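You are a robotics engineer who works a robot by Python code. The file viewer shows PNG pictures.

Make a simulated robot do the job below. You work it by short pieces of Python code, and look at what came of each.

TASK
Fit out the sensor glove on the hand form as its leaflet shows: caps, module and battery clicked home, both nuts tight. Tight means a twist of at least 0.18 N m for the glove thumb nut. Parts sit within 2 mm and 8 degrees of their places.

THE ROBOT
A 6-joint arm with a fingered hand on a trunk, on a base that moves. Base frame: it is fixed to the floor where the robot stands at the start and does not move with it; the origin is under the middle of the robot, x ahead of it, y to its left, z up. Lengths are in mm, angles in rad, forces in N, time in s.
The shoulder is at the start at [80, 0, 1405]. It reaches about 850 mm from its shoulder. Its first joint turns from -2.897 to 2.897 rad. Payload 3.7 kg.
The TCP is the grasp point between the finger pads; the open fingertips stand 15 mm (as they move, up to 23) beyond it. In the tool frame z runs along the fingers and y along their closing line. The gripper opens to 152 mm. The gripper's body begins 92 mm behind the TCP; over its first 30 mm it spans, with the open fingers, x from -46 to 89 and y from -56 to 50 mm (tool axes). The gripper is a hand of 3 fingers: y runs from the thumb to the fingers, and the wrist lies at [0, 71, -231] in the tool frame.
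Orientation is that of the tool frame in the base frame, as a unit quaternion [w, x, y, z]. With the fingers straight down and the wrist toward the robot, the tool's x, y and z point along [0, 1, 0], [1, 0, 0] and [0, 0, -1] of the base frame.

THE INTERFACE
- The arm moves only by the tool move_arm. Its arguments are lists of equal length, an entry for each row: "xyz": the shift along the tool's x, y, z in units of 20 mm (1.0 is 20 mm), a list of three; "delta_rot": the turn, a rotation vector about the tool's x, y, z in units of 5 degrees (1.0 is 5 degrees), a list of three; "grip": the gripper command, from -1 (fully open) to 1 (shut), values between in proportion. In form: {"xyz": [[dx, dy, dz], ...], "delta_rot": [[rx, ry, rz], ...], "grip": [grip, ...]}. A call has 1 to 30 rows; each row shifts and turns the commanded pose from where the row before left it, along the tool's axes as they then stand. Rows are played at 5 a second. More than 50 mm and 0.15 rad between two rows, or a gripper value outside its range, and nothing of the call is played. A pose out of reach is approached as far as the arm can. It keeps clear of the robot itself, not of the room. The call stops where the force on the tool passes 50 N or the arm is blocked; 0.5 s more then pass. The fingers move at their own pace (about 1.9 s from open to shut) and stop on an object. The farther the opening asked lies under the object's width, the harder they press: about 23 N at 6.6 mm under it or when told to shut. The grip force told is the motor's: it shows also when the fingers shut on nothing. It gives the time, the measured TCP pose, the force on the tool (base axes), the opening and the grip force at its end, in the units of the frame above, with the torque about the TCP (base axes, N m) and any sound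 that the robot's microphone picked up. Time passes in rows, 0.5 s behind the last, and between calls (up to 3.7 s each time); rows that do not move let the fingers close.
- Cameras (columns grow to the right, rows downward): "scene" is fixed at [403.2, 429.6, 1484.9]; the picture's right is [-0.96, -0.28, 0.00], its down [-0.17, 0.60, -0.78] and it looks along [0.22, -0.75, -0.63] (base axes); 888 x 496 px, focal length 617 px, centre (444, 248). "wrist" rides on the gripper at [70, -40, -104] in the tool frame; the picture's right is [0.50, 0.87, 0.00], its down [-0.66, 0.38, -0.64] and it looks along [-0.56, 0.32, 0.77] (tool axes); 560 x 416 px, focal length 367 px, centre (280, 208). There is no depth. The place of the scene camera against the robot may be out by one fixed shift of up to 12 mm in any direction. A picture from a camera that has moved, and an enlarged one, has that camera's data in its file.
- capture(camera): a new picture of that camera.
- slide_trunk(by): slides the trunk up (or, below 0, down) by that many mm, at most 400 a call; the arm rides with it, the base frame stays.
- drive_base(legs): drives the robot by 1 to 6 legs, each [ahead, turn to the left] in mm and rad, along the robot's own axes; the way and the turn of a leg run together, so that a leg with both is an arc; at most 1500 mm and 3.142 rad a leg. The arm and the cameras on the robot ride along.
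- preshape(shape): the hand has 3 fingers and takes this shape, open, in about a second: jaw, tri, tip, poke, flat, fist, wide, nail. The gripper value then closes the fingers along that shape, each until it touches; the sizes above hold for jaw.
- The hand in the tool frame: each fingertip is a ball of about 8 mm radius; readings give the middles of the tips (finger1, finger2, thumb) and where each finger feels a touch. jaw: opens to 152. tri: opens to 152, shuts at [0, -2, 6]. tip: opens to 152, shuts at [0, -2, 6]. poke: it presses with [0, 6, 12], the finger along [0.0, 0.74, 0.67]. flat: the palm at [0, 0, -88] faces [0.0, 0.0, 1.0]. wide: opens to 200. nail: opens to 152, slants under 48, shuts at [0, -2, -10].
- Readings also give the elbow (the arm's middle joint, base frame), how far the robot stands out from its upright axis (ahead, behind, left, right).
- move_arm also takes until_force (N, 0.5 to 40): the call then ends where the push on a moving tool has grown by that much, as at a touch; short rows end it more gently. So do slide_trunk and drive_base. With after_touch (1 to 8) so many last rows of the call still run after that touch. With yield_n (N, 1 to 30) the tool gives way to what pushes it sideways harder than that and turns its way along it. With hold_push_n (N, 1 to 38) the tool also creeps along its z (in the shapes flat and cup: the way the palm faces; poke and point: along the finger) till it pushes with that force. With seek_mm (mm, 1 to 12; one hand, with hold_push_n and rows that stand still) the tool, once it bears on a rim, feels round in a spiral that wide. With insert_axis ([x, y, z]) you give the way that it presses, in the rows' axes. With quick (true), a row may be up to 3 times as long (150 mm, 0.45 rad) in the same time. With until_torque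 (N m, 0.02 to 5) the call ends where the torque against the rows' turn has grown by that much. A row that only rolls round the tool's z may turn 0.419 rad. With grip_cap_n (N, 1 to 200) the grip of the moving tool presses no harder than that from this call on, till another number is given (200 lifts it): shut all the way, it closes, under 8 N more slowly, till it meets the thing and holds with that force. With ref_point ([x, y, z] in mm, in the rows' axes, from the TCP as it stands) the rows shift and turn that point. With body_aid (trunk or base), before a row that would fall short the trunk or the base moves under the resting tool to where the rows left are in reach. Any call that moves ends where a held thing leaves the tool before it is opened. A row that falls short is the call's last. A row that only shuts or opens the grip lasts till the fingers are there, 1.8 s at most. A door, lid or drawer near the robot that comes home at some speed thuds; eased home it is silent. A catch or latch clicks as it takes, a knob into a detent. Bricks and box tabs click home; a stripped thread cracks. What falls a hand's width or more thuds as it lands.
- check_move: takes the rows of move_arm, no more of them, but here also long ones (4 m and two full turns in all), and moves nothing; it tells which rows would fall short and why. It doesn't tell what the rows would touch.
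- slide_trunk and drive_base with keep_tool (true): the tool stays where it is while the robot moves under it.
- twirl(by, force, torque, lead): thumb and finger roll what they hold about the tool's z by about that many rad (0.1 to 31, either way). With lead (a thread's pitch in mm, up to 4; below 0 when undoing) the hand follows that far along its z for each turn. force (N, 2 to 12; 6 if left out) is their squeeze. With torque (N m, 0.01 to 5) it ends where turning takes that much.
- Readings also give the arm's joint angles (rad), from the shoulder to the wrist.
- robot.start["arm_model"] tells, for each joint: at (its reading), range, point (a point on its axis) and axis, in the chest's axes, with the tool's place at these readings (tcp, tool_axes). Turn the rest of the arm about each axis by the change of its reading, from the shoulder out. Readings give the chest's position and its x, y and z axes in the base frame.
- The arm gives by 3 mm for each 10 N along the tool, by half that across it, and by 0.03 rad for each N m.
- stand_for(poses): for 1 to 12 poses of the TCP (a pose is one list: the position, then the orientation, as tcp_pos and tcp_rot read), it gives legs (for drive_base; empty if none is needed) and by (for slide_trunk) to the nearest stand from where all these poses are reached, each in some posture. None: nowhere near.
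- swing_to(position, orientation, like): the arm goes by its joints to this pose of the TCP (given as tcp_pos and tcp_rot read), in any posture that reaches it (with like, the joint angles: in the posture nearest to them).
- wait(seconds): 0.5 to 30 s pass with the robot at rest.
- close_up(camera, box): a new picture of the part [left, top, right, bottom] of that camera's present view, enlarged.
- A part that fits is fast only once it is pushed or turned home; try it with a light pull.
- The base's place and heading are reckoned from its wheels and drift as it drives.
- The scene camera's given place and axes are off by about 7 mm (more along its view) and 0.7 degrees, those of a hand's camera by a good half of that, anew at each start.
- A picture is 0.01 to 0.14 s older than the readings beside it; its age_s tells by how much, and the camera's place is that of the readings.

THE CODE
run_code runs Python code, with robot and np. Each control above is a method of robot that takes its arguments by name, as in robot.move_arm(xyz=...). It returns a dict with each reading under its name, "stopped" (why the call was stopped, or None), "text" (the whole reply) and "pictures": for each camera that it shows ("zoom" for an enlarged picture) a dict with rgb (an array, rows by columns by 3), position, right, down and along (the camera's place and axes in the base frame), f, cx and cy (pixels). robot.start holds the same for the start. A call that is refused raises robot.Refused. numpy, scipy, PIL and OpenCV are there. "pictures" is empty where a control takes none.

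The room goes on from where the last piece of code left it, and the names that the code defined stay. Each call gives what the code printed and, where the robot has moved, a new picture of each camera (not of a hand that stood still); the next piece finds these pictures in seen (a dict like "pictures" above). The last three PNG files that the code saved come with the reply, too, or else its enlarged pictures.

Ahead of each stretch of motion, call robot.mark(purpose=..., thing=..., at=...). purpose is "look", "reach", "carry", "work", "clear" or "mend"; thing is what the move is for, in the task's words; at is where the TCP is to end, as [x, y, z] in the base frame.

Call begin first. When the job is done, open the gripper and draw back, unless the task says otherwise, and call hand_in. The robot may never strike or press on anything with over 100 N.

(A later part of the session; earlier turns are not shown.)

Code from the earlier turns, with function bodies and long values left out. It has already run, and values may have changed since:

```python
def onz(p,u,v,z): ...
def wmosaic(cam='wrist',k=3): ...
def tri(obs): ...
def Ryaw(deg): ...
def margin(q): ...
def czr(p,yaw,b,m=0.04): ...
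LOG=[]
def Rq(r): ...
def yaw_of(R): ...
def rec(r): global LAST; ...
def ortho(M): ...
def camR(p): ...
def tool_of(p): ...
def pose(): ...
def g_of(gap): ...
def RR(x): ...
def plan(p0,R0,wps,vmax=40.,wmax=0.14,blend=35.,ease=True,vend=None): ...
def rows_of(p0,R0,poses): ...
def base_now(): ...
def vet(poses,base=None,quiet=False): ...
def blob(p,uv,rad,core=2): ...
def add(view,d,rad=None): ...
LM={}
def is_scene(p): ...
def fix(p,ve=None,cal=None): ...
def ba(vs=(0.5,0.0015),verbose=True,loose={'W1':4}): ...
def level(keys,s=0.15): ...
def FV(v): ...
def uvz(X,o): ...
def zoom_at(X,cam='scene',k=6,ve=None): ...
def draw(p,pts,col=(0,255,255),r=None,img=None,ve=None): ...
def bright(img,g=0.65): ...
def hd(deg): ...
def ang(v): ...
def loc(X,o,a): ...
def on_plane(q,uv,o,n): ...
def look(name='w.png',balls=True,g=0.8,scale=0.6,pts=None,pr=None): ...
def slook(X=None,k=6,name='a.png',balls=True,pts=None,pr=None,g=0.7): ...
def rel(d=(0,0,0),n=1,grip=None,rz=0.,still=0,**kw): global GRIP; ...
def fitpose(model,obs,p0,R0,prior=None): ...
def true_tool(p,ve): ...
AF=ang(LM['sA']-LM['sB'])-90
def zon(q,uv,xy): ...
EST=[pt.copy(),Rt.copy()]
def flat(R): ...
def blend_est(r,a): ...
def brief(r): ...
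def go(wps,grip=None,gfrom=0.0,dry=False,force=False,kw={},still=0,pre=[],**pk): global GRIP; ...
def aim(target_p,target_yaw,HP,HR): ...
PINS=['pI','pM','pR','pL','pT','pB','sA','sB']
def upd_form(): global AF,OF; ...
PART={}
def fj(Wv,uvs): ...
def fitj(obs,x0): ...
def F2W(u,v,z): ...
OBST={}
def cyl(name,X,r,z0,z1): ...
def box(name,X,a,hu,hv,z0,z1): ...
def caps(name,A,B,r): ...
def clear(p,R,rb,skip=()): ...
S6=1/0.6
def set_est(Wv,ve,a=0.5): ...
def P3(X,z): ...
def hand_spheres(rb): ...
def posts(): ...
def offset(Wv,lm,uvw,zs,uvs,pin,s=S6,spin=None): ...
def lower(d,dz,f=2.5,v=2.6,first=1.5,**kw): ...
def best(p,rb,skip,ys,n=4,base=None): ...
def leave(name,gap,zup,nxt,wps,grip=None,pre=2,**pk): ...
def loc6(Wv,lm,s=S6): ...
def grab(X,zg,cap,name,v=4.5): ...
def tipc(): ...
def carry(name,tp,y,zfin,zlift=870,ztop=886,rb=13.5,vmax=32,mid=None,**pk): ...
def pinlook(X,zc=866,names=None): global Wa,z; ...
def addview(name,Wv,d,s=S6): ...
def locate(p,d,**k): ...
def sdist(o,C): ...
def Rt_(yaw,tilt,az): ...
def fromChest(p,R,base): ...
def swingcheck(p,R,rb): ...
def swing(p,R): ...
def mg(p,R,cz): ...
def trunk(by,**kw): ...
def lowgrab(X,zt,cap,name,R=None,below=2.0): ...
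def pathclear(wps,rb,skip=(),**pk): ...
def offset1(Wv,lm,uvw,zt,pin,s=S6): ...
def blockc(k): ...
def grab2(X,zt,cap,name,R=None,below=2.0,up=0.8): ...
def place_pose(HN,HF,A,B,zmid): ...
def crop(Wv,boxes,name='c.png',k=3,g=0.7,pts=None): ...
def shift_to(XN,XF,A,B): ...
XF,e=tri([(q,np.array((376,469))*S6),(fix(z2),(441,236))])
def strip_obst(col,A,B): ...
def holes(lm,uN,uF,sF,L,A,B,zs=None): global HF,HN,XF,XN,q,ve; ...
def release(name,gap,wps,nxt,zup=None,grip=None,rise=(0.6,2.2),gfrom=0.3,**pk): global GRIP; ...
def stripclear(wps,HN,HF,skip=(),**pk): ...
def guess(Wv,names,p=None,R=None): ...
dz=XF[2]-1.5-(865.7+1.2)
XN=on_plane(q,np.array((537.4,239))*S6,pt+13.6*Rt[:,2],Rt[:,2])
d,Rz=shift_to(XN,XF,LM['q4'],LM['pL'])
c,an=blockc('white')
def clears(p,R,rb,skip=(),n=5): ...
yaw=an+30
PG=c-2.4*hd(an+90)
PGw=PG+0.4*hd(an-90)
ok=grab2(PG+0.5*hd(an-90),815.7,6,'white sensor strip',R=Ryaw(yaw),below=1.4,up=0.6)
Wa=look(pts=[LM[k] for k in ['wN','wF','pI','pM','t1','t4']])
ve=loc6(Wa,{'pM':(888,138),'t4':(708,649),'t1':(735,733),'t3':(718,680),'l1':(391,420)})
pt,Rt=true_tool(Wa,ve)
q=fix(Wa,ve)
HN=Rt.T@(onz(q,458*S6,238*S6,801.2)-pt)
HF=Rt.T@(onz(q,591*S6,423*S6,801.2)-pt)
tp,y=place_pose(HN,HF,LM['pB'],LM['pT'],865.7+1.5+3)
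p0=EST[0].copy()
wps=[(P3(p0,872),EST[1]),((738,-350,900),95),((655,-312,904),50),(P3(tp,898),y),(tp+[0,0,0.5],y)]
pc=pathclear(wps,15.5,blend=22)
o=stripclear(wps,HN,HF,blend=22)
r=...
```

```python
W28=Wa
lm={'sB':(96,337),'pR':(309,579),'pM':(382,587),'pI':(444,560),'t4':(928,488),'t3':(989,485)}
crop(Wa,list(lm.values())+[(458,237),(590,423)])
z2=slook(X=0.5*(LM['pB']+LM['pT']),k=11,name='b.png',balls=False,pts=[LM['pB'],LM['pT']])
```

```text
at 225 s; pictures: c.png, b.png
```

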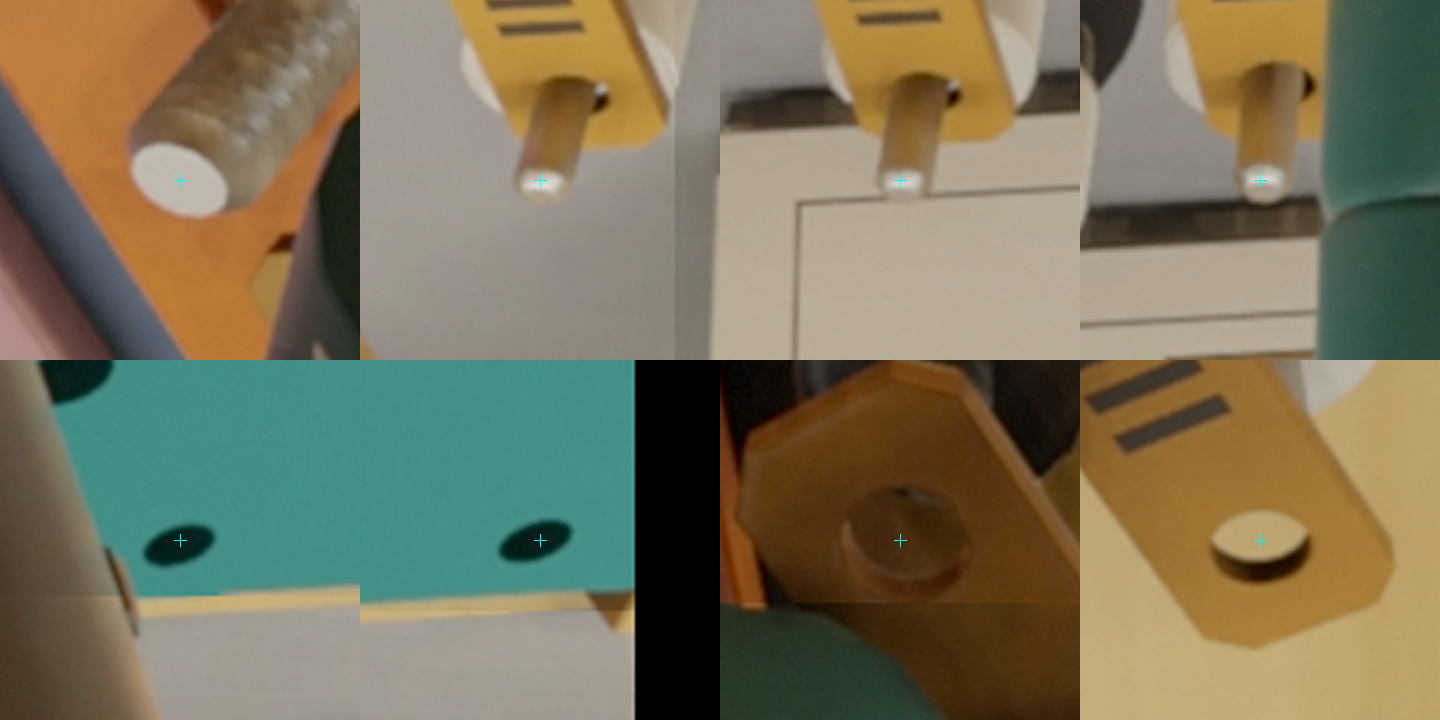

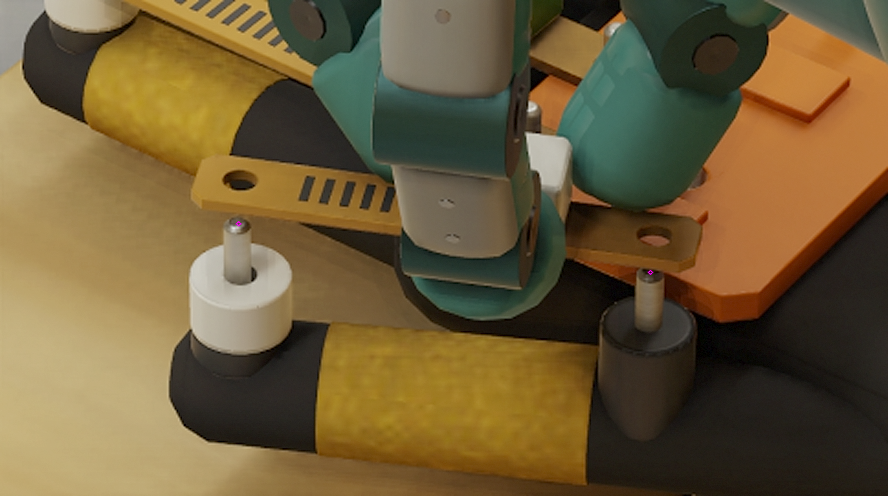

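```python
lm={'sB':(95.8,337),'pR':(309.2,580.4),'pM':(382.4,588.2),'pI':(444.6,561),'t4':(927.8,489),'t3':(988,485.2)}
ve=loc6(Wa,lm); pt,Rt=true_tool(Wa,ve); q=fix(Wa,ve)
XF,e1=tri([(q,np.array((590.2,424.2))*S6),(fix(z2),(240,179.5))]); XN,e2=tri([(q,np.array((459,237.8))*S6),(fix(z2),(654,236))])
print(XN,XF,e1,e2,np.linalg.norm(XF-XN)); print('near->pin',LM['pB']-XN,'far->pin',LM['pT']-XF)
d,Rz=shift_to(XN,XF,LM['pB'],LM['pT'])
dz=min(XF[2],XN[2])-1.5-(865.7+1.0)
if np.linalg.norm(d)<4:
    r=go([(EST[0]+P3(d,-dz),Rz@EST[1])],vmax=3,ease=False,kw=dict(until_force=2.5))
    Wa=wmosaic(); names=['sB','pR','pM','pI','t4','t3']
    g=guess(Wa,names); print(g)
    crop(Wa,list(g.values())+[(458,237),(590,423)])
    z2=slook(X=0.5*(LM['pB']+LM['pT']),k=11,name='b.png',balls=False,pts=[LM['pB'],LM['pT']])
```

```text
Traceback (most recent call last):
  File "code140", line 2, in <module>
    ve=loc6(Wa,lm); pt,Rt=true_tool(Wa,ve); q=fix(Wa,ve)
  File "code55", line 2, in loc6
    ve,e=locate(Wv,{k:np.array(v)*s for k,v in lm.items()}); print('locate worst px',round(e,1)); set_est(Wv,ve); return ve
         ~~~~~~^^^^^^^^^^^^^^^^^^^^^^^^^^^^^^^^^^^^^^^^^^^^
  File "code57", line 7, in locate
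    q=fix(p); raise ValueError('bad landmark: '+str({kk:(proj(q,LM[kk])-uv).round(0).tolist() for kk,uv in d.items()}))
              ^^^^^^^^^^^^^^^^^^^^^^^^^^^^^^^^^^^^^^^^^^^^^^^^^^^^^^^^^^^^^^^^^^^^^^^^^^^^^^^^^^^^^^^^^^^^^^^^^^^^^^^^^
ValueError: bad landmark: {'sB': [1.0, -0.0], 'pR': [0.0, 0.0], 'pM': [0.0, -1.0], 'pI': [-0.0, -2.0], 't4': [-98.0, 5.0], 't3': [-99.0, 4.0]}
at 225 s; pictures: none, as the robot has not moved
```

```python
lm={'sB':(95.8,337),'pR':(309.2,580.4),'pM':(382.4,588.2),'pI':(444.6,561),'t3':(927.8,489),'t2':(988,485.2)}
ve=loc6(Wa,lm); pt,Rt=true_tool(Wa,ve); q=fix(Wa,ve)
XF,e1=tri([(q,np.array((590.2,424.2))*S6),(fix(z2),(240,179.5))]); XN,e2=tri([(q,np.array((459,237.8))*S6),(fix(z2),(654,236))])
print(XN,XF,e1,e2,np.linalg.norm(XF-XN)); print('near->pin',LM['pB']-XN,'far->pin',LM['pT']-XF)
d,Rz=shift_to(XN,XF,LM['pB'],LM['pT'])
dz=min(XF[2],XN[2])-1.5-(865.7+1.0)
if np.linalg.norm(d)<4:
    r=go([(EST[0]+P3(d,-dz),Rz@EST[1])],vmax=3,ease=False,kw=dict(until_force=2.5))
    Wa=wmosaic(); names=['sB','pR','pM','pI','t3','t2']
    g=guess(Wa,names); print(g)
    crop(Wa,list(g.values())+[(458,237),(590,423)])
    z2=slook(X=0.5*(LM['pB']+LM['pT']),k=11,name='b.png',balls=False,pts=[LM['pB'],LM['pT']])
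```

```text
locate worst px 0.9
tool [ 607.48 -311.78  885.72] yaw 34.57 [-0.18 -0.16] | est was [-0.22  0.94 -0.24] 34.51 [-0.11 -0.06]
[ 586.73 -310.59  871.43] [ 647.14 -304.47  872.65] [np.float64(0.09894160962590816), np.float64(0.0989416096257243)] [np.float64(0.060507717208668946), np.float64(0.060507717208724374)] 60.73457128223913
near->pin [-0.04  1.23 -5.82] far->pin [-0.12  1.38 -7.02]
shift [-0.07  1.28] turn 0.14 length diff -0.07
rows 2 min margin 0.15 at 0 max jump 0.00 q_end [ 0.59  0.23  0.    1.48 -0.71 -1.85 -1.46]
t 225.3 p [607.2, -309.9, 882.9] yaw 34.6 F [-1.2, 0.3, 0.3] M [-0.02, 0.0, 0.0] gap 15.0 ff 5.7 tips [[13.3, 8.5, 5.9], [-13.4, 7.3, 6.4], [-0.1, -15.2, 5.7]]
   > touch: [[7.4, 4.9, 5.7], [-6.9, 5.2, 5.6], [1.0, -8.7, 4.5]]
   read-est [-0.42  0.19  0.78] [ 0.02  0.18 -0.06]
{'sB': (85, 347), 'pR': (303, 590), 'pM': (377, 597), 'pI': (440, 570), 't3': (927, 496), 't2': (988, 492)}
at 225 s; pictures: scene, wrist, c.png, b.png
```

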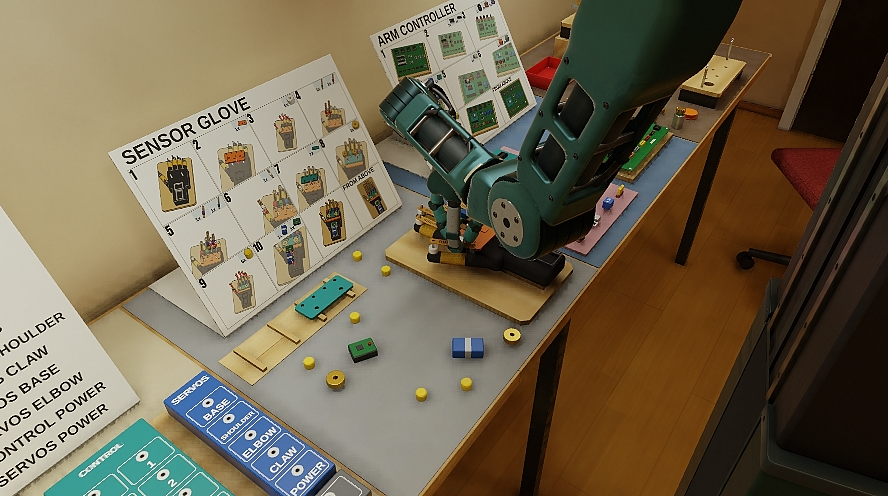

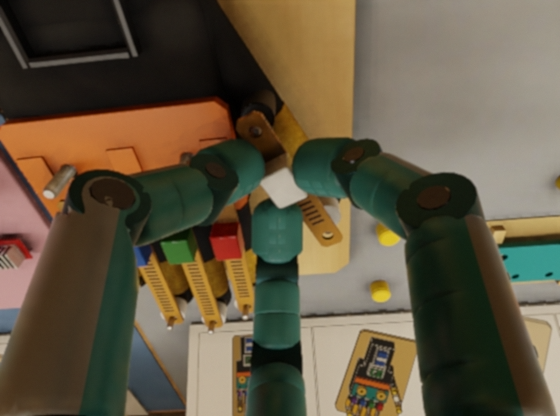

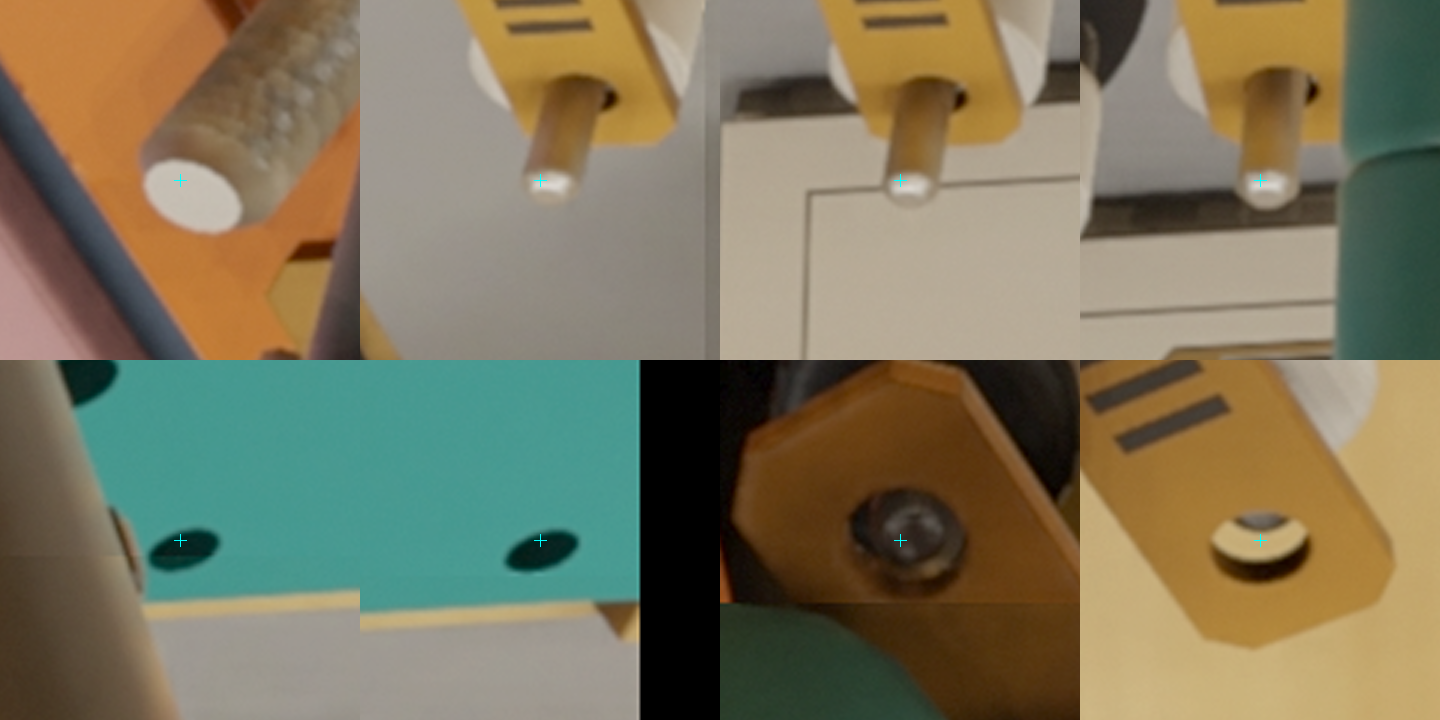

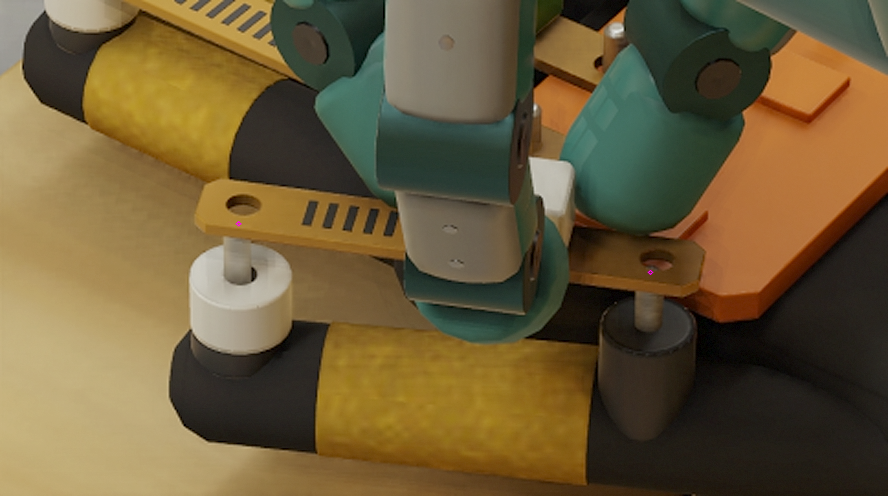

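```python
lm={'sB':(87.4,350),'pR':(305,591.4),'pM':(379,598.8),'pI':(441.4,572),'t3':(927.8,498),'t2':(988.4,494.2)}
ve=loc6(Wa,lm); pt,Rt=true_tool(Wa,ve); q=fix(Wa,ve)
XF,e1=tri([(q,np.array((590.2,424.4))*S6),(fix(z2),(243.5,204.5))]); XN,e2=tri([(q,np.array((459.4,237.8))*S6),(fix(z2),(657,260))])
print(XN,XF,e1,e2,np.linalg.norm(XF-XN)); print('near->pin',LM['pB']-XN,'far->pin',LM['pT']-XF)
d,Rz=shift_to(XN,XF,LM['pB'],LM['pT'])
if np.linalg.norm(d)<1.5:
    R1=Rz@EST[1]; p=EST[0]+P3(d,0)
    r=go([(p-[0,0,0.5],R1),(p-[0,0,6.0],R1)],vmax=2.0,ease=False,blend=0.2,kw=dict(until_force=2.0))
    Wa=look(balls=False); z2=slook(X=0.5*(LM['pB']+LM['pT']),k=9,name='b.png',balls=False)
```

```text
locate worst px 1.0
tool [ 606.61 -310.61  882.44] yaw 34.67 [-0.22 -0.12] | est was [0.76 0.13 0.13] 34.68 [-0.16 -0.11]
[ 585.87 -309.38  868.15] [ 646.3  -303.23  869.25] [np.float64(0.01608106238162712), np.float64(0.01608106238184046)] [np.float64(0.07324388071583152), np.float64(0.0732438807156857)] 60.74278842593437
near->pin [ 0.82  0.02 -2.53] far->pin [ 0.73  0.13 -3.62]
shift [0.78 0.05] turn 0.12 length diff -0.08
rows 4 min margin 0.16 at 0 max jump 0.01 q_end [ 0.59  0.23  0.    1.46 -0.7  -1.83 -1.45]
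t 226.4 p [607.3, -309.9, 878.2] yaw 34.6 F [1.2, 0.1, -0.7] M [-0.02, 0.0, 0.01] gap 14.3 ff 6.0 tips [[14.1, 8.0, 5.9], [-13.4, 7.3, 6.4], [-0.1, -15.2, 5.7]]
   > touch: [[8.8, 4.7, 5.7], [-7.1, 5.7, 6.9], [1.6, -9.4, 6.2]]
   read-est [-0.41  1.14  1.52] [ 0.06  0.08 -0.19]
at 226 s; pictures: scene, wrist, w.png, b.png
```

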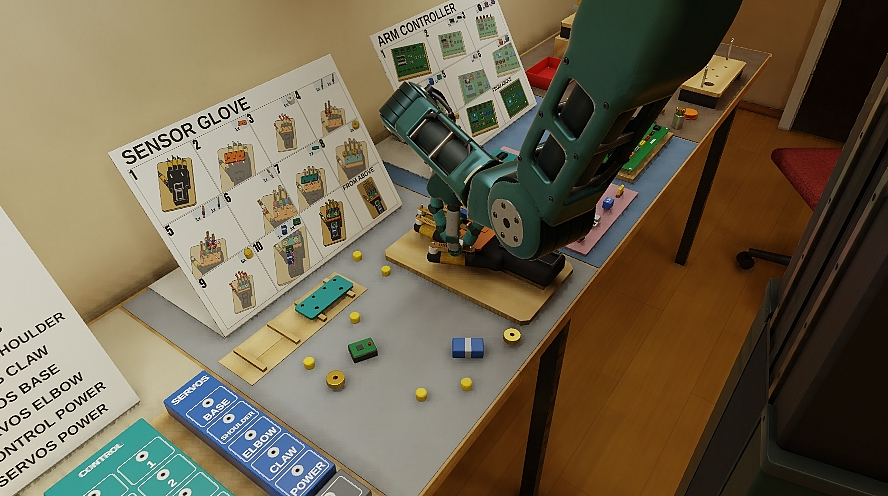

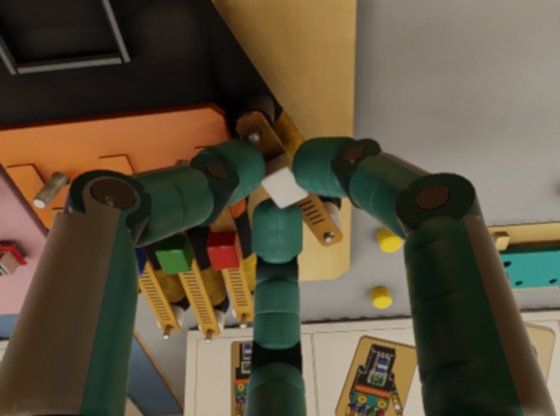

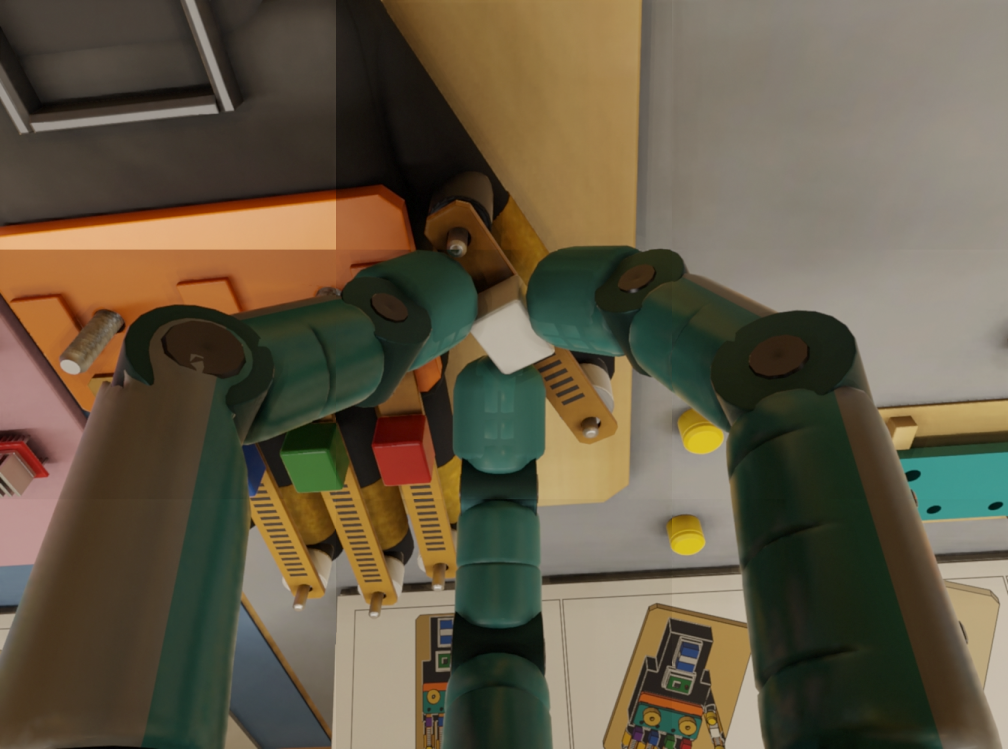

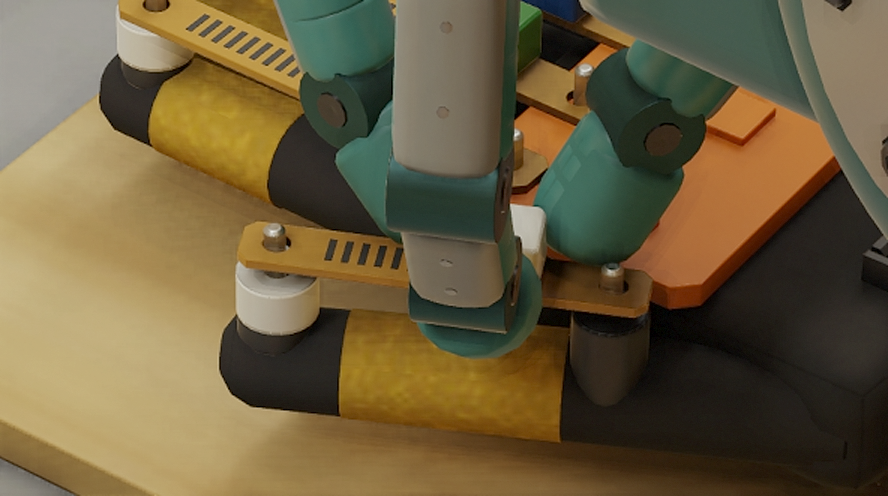

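```python
r=lower(np.zeros(2),3.0,f=2.0,v=2.2,first=1.0)
robot.mark(purpose='clear',thing='white sensor strip',at=[float(EST[0][0]),float(EST[0][1]),894.])
r=go([(EST[0]+[0,0,2.4],EST[1])],grip=g_of(22),vmax=1.3,ease=False)
strip_obst('white',LM['pB'],LM['pT'])
z2=slook(X=0.5*(LM['pB']+LM['pT']),k=9,name='b.png',balls=False)
zt=slook(X=0.5*(LM['tA']+LM['t4']),k=8,name='a.png',balls=False,pts=[LM[k] for k in ['tA','tB','t1','t2','t3','t4']])
for L in LOG:
    T=np.array(L['fingertips']); rr=np.linalg.norm(T[:,:2],axis=1)
    if L['shape']!='nail' and rr.max()>28 and L['time']<60: print(L['time'],L['shape'],L['tcp_pos'],rr.round(1),T[:,2],L['finger_gap'],L['finger_force'],L.get('touch'))
```

```text
rows 2 min margin 0.18 at 0 max jump 0.01 q_end [ 0.59  0.23  0.    1.45 -0.7  -1.83 -1.44]
t 227.2 p [607.4, -309.5, 874.8] yaw 34.6 F [0.6, -0.3, -0.6] M [0.0, -0.02, 0.0] gap 14.3 ff 6.1 tips [[14.1, 8.0, 5.9], [-13.4, 7.3, 6.4], [-0.1, -15.2, 5.7]]
   > touch: [[7.8, 5.0, 5.1], [-7.8, 5.9, 7.3], [0.8, -8.8, 6.4]]
   read-est [0.27 0.74 0.74] [ 0.02  0.07 -0.19]
rows 2 min margin 0.17 at 1 max jump 0.00 q_end [ 0.59  0.23  0.    1.46 -0.7  -1.83 -1.45]
t 228.0 p [607.3, -309.7, 876.6] yaw 34.6 F [1.1, 0.1, -0.7] M [-0.04, 0.01, -0.01] gap 19.5 ff 0.0 tips [[16.0, 8.8, 6.1], [-15.3, 9.0, 5.4], [-0.1, -18.2, 5.5]]
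   read-est [0.46 0.98 0.07] [-0.03  0.12 -0.14]
2.5 jaw [572.2, -470.6, 920.8] [84.2 84.5 84.3] [6.2 6.2 5.8] 151.5 0.1 None
4.5 jaw [577.6, -384.5, 953.8] [84.2 84.5 84.3] [6.2 6.2 5.8] 151.5 0.0 None
6.2 jaw [643.3, -274.8, 952.6] [84.2 84.5 84.3] [6.2 6.2 5.8] 151.5 0.0 None
7.8 jaw [736.7, -150.4, 910.7] [84.2 84.5 84.3] [6.2 6.2 5.8] 151.5 0.2 None
9.4 jaw [845.1, -69.8, 849.7] [58.  57.3 59.5] [5.9 6.4 6.1] 100.4 0.1 None
11.0 jaw [827.6, -80.7, 833.7] [51.6 50.2 51.2] [6.3 6.2 6.7] 85.6 0.1 None
13.5 jaw [829.1, -82.1, 816.2] [47.3 47.4 46.8] [5.8 6.  6.4] 77.7 0.0 [None, None, [1.4, -50.5, 15.1]]
14.7 jaw [828.8, -82.6, 816.2] [42.8 45.9 37. ] [7.  7.  5.8] 64.1 6.7 [[35.3, 25.8, 16.1], [-36.3, 27.3, 16.3], [0.0, -37.5, 14.0]]
15.8 jaw [829.2, -82.9, 818.9] [36.4 38.9 27. ] [4.9 4.3 4. ] 55.3 12.3 [[26.5, 18.8, 4.4], [-28.3, 18.9, 4.7], [-3.0, -28.1, 11.4]]
18.9 jaw [834.9, -74.5, 818.5] [46.1 48.1 46.3] [5.9 5.6 6.1] 77.2 0.1 [None, None, [0.1, -40.1, 9.8]]
21.8 jaw [830.6, -82.9, 819.1] [36.8 38.1 32.2] [5.4 5.9 4.1] 55.5 8.1 [[26.7, 18.8, 6.6], [-27.0, 18.5, 5.8], [-0.5, -27.3, 9.0]]
23.7 jaw [830.0, -83.7, 831.4] [36.8 38.1 32.2] [5.4 5.9 4.1] 55.7 7.9 [[26.7, 18.2, 5.7], [-27.3, 18.7, 6.3], [-1.0, -25.5, 5.3]]
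27.2 jaw [577.4, -395.1, 888.2] [36.8 38.1 32. ] [5.4 5.9 5.7] 54.9 8.7 [[25.9, 19.2, 5.8], [-28.4, 18.7, 5.3], [-0.8, -26.4, 6.6]]
29.5 jaw [575.6, -392.8, 869.4] [36.6 37.3 32. ] [5.5 5.5 5.7] 55.1 8.2 [[25.4, 17.4, 5.3], [-27.6, 19.1, 5.2], [-0.2, -25.4, 6.2]]
32.1 jaw [576.7, -392.5, 897.8] [41.4 42.7 41.9] [6.6 6.4 5.8] 66.8 0.1 None
at 228 s; pictures: scene, wrist, b.png, a.png
```

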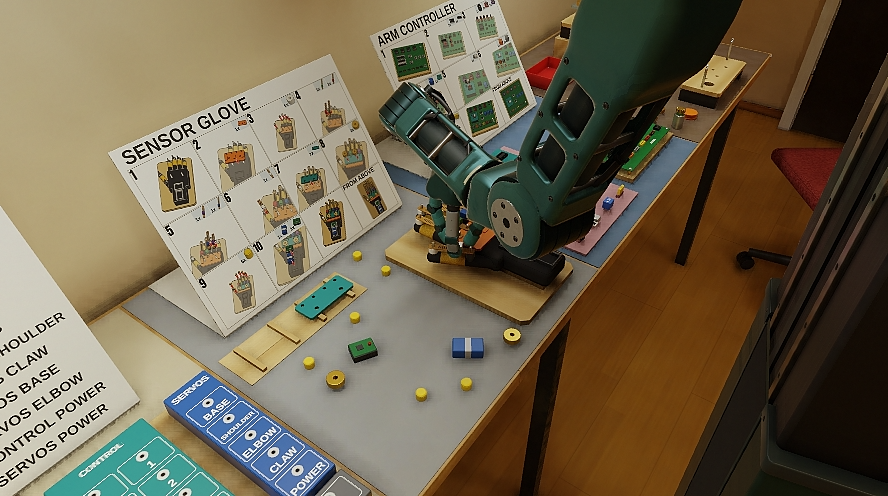

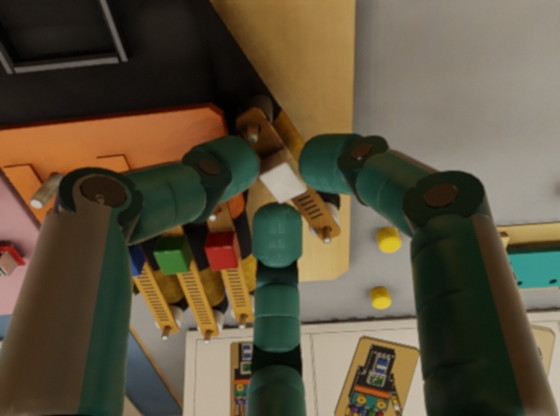

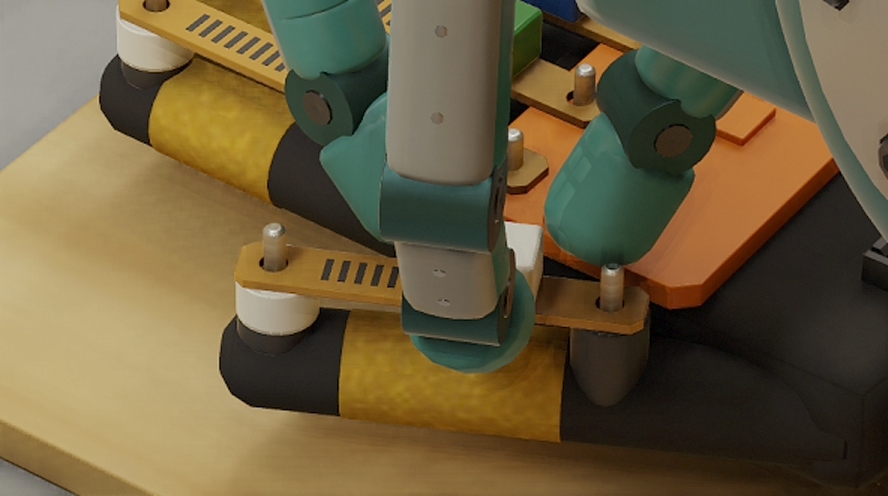

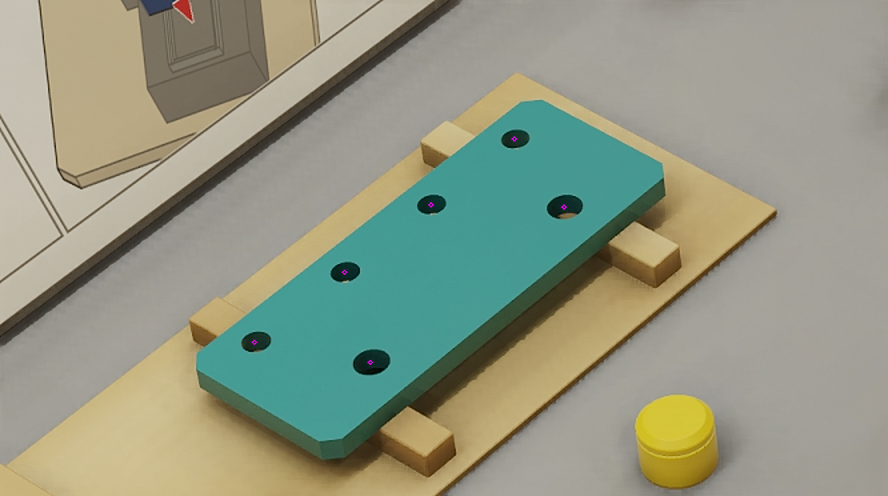

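```python
OT=0.5*(LM['tA']+LM['tB']); AT=ang(LM['tA']-LM['tB'])-90; print(OT,AT)
qq=fix(zt); print([loc(onz(qq,u,v,812.1),OT,AT).round(1) for u,v in [(197,353),(198,370),(320,440),(343,439),(665,179),(662,163),(542,100),(522,101)]])
PG=OT+9.25*hd(AT)-25.6*hd(AT+90); yaw=AT+90; cz=1433
print(PG,yaw,[mg(P3(PG,zz),yaw,cz) for zz in (815,832,880,900)],clears(P3(PG,817),Ryaw(yaw),36,skip=('teal',)))
th=8.; Rp=Rt_(AF+90,th,AF+180); print(Rp@np.array([-1,0,0]),[mg(F2W(9,-25.6,zz),Rp,cz) for zz in (876,890,905)])
wps=[(P3(EST[0],896),EST[1]),((700,-270,892),54),(P3(PG,858)+[-8,-4,0],yaw),(P3(PG,833),yaw)]
print(pathclear(wps,36,blend=25,skip=('block_white','strip_white','pB','postpB','sA','op0','oplate','strip_red','block_red')))
robot.mark(purpose='reach',thing='teal plate',at=[float(PG[0]),float(PG[1]),833.])
r=go(wps,grip=g_of(54),gfrom=0.35,vmax=34,blend=25)
Wa=look(pts=[LM[k] for k in ['tA','tB','t1','t2','t3','t4','bc1','bc2']]); z=slook(X=P3(OT,812),pts=[LM[k] for k in ['tA','tB','t1','t2','t3','t4']])
```

```text
[ 782.09 -186.67  812.08] -19.239619138634396
[array([ 28.8,  44.7, 812.1]), array([ 25.2,  47.9, 812.1]), array([ -7.2,  47.6, 812.1]), array([-10.5,  44.8, 812.1]), array([-10.7, -45. , 812.1]), array([ -7. , -48.2, 812.1]), array([ 25.8, -48.1, 812.1]), array([ 28.9, -45.5, 812.1])]
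[ 782.39 -213.89  812.08] 70.7603808613656 [0.63, 0.56, 0.39, 0.33] [('c1', 9.8), ('leaflet', 15.0), ('c5', 25.5), ('c6', 30.5), ('board', 49.3)]
[ 0.94 -0.33  0.14] [0.81, 0.76, 0.71]
(10.5, 'teal', 61)
rows 10 min margin 0.13 at 1 max jump 0.13 q_end [ 0.16  0.5   0.    0.86 -0.7  -1.45 -1.39]
t 230.5 p [781.5, -212.8, 831.4] yaw 71.1 F [0.4, -0.5, 0.3] M [-0.01, -0.02, 0.01] gap 53.6 ff 0.2 tips [[29.7, 17.6, 6.8], [-30.5, 17.7, 5.7], [-0.5, -35.6, 5.6]]
   read-est [-1.19  2.08 -1.85] [0.33 0.06 0.32]
at 230 s; pictures: scene, wrist, w.png, a.png
```

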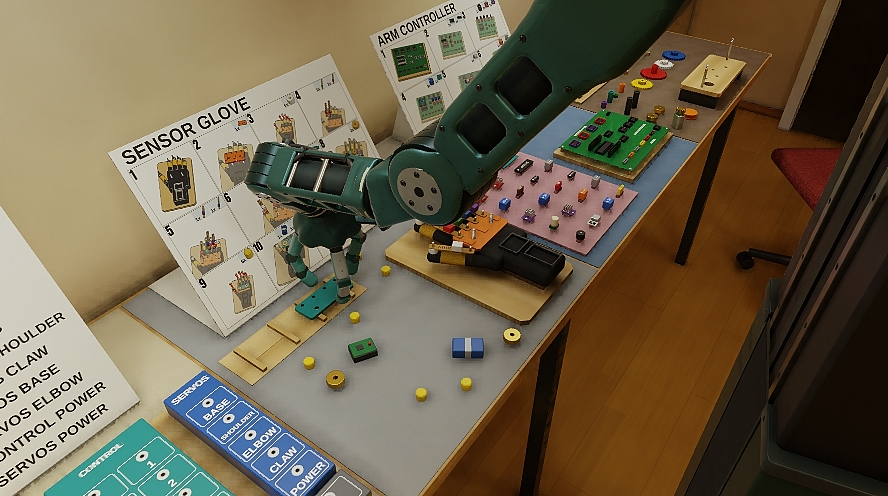

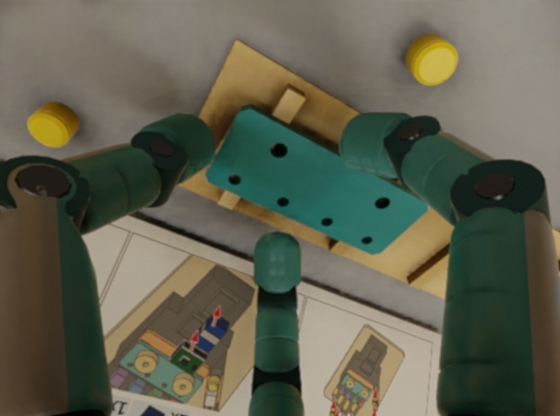

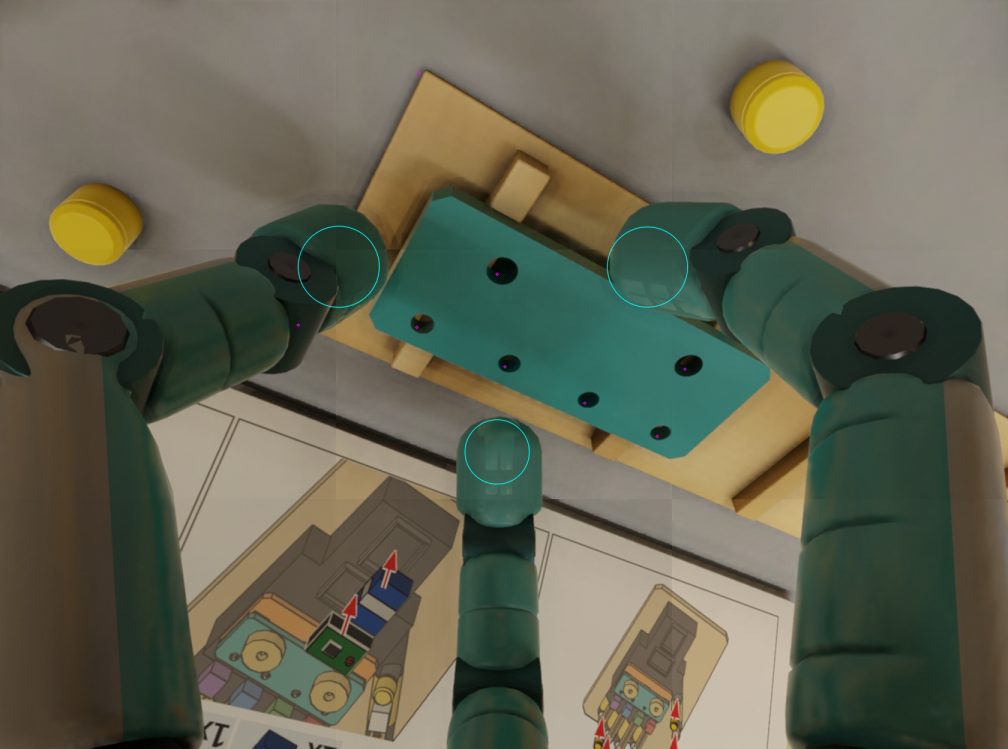

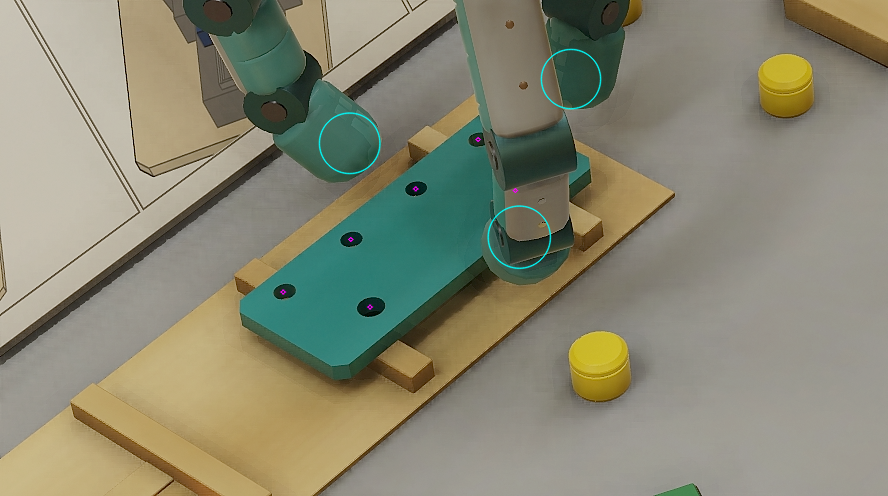

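```python
lm={'tB':(502,270),'tA':(688,365),'t4':(422,324),'t3':(509,363),'t2':(588,399),'t1':(660,432),'bc1':(426,69)}
ve=loc6(Wa,lm); q=fix(Wa,ve); W29=Wa
print('c1',onz(q,782*S6,115*S6,811.8),PART['c1'],'c6',onz(q,90*S6,232*S6,811.8),PART['c6'])
TM={k:np.r_[loc(LM[k],OT,AT)[:2],0.] for k in ['tA','tB','t1','t2','t3','t4']}; print(TM)
ok=grab2(PG,816.8,8,'teal plate',R=Ryaw(yaw),below=1.4,up=1.0)
print(ok)
Wa=look(pts=[LM[k] for k in ['tA','tB','t1','t2','t3','t4','bc1','bc2']]); z=slook(X=P3(OT,812),pts=[LM[k] for k in ['tA','tB','t1','t2','t3','t4']],balls=False)
```

```text
locate worst px 1.4
tool [ 781.47 -211.88  832.03] yaw 71.21 [-0.05  0.47] | est was [ 0.44 -1.17  0.22] 70.89 [-0.02  0.13]
c1 [ 729.49 -166.49  811.8 ] [ 729.26 -163.33  812.  ] c6 [ 781.29 -300.14  811.8 ] [ 722.14 -277.61  812.  ]
{'tA': array([-0.  , 27.02,  0.  ]), 'tB': array([ -0.  , -27.02,   0.  ]), 't1': array([22.04, 36.13,  0.  ]), 't2': array([21.88, 11.99,  0.  ]), 't3': array([ 21.9 , -12.04,   0.  ]), 't4': array([ 22.08, -36.09,   0.  ])}
t 232.0 p [783.0, -215.1, 818.2] yaw 70.7 F [0.4, -0.3, 0.2] M [0.03, -0.04, 0.03] gap 53.7 ff 0.2 tips [[29.7, 17.6, 6.8], [-30.5, 17.7, 5.7], [-0.5, -35.6, 5.6]]
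   > touch: [[29.9, 17.7, 16.9], -, -]
z 817.8117485529747 None
t 233.3 p [782.7, -215.0, 818.3] yaw 70.7 F [0.2, -0.6, 0.3] M [0.0, 0.03, 0.02] gap 41.5 ff 7.3 tips [[25.3, 14.1, 5.9], [-25.1, 15.0, 6.2], [0.5, -26.2, 5.5]]
   > mean force: [-0.18, -0.08, 0.38]
   > touch: [[19.3, 14.1, 5.5], [-19.8, 14.8, 6.2], [-0.7, -18.6, 5.2]]
True
at 233 s; pictures: scene, wrist, w.png, a.png
```

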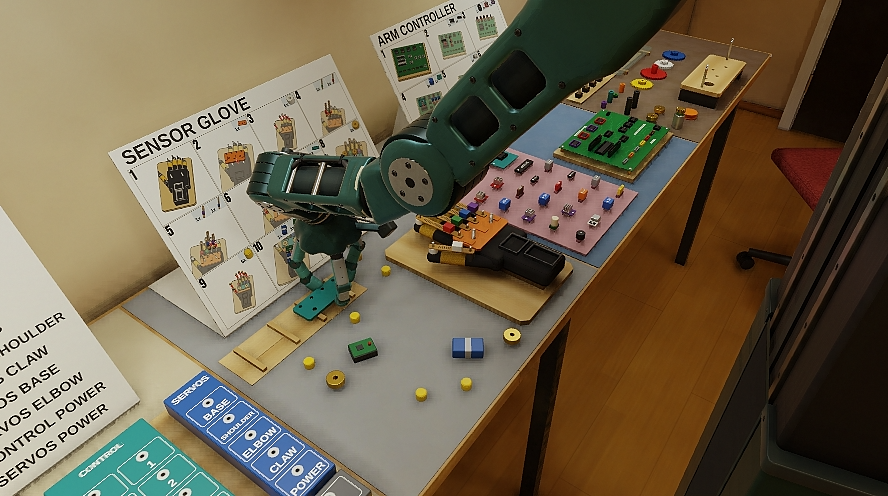

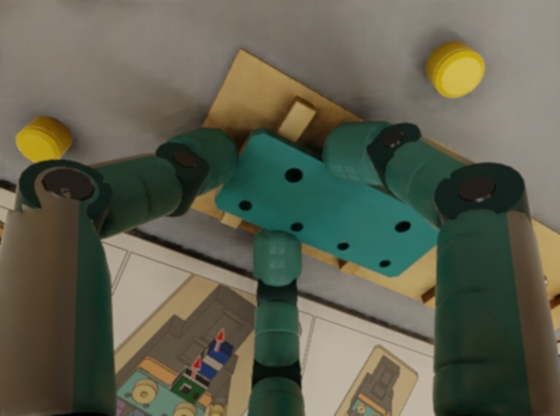

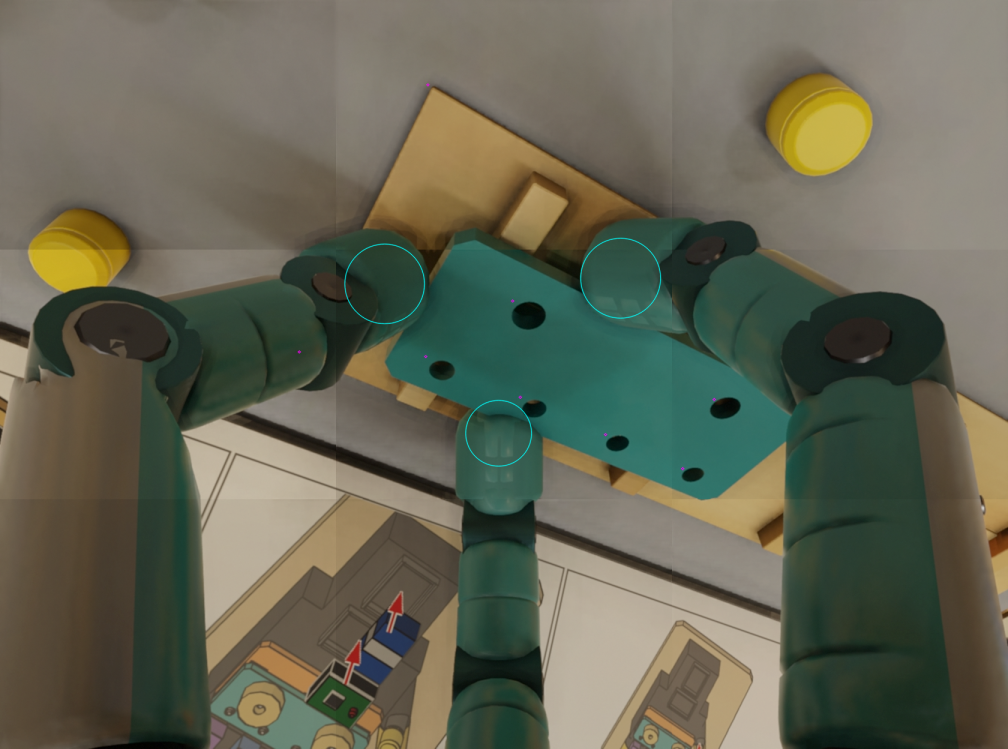

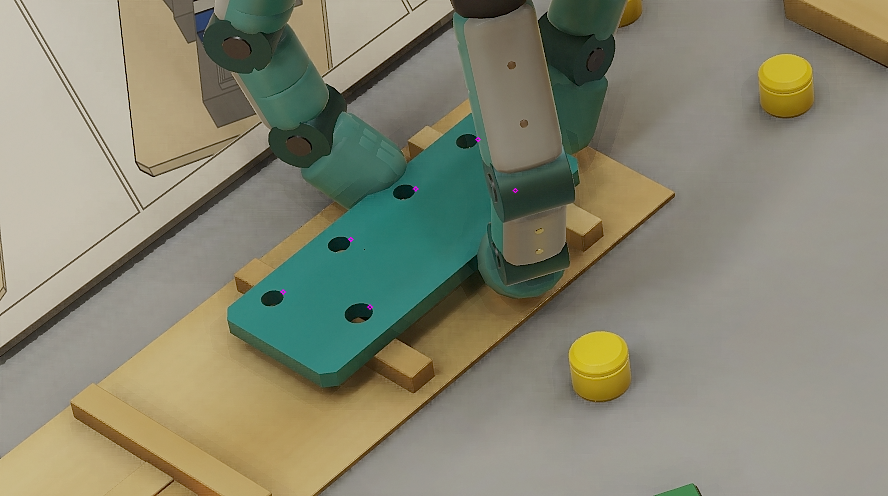

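```python
def plate_in_hand(Wv,obs,model,p0=None,R0=None):
    t,Rm=tool_of(Wv); qq=fix(Wv)
    p0=t+Rm@np.array([9.25,28.,6.]) if p0 is None else p0; R0=Rm@np.array([[-1,0,0],[0,1,0],[0,0,-1.]]) if R0 is None else R0
    p,R,e=fitpose(model,[(qq,{k:np.array(v)*S6 for k,v in obs.items()})],p0,R0)
    HP,HR=Rm.T@(p-t),Rm.T@R; print('rms %.2f'%e,'HP',HP,'normal in tool (deg)',np.degrees(HR[:2,2]),'u axis',np.degrees(np.arctan2(HR[1,0],-HR[0,0]))); return HP,HR
obs={'tB':(529,315),'tA':(725,407),'t4':(442,370),'t3':(535,408),'t2':(617,443),'t1':(693,474)}
HP,HR=plate_in_hand(Wa,obs,TM)
OBST.pop('teal',None)
robot.mark(purpose='carry',thing='teal plate',at=[float(x) for x in F2W(9,-28,878)])
r=go([(P3(EST[0],836),EST[1])],vmax=9)
Wa=look(balls=False); crop(Wa,list(obs.values()))
```

```text
rms 0.51 HP [ 9.   29.65  5.75] normal in tool (deg) [0.31 1.36] u axis 0.16290572610286866
rows 4 min margin 0.54 at 3 max jump 0.06 q_end [ 0.16  0.5   0.    0.88 -0.7  -1.46 -1.4 ]
t 234.6 p [782.9, -215.2, 836.9] yaw 70.7 F [-0.2, -0.4, -0.2] M [-0.02, 0.0, 0.03] gap 41.9 ff 8.1 tips [[25.3, 14.1, 5.9], [-25.1, 15.0, 6.2], [0.5, -26.2, 5.5]]
   > touch: [[19.0, 13.5, 6.0], [-19.3, 14.5, 6.3], [-0.5, -19.0, 5.4]]
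   read-est [ 0.86 -1.18  0.57] [-0.15 -0.06 -0.14]
at 235 s; pictures: scene, wrist, w.png, c.png
```

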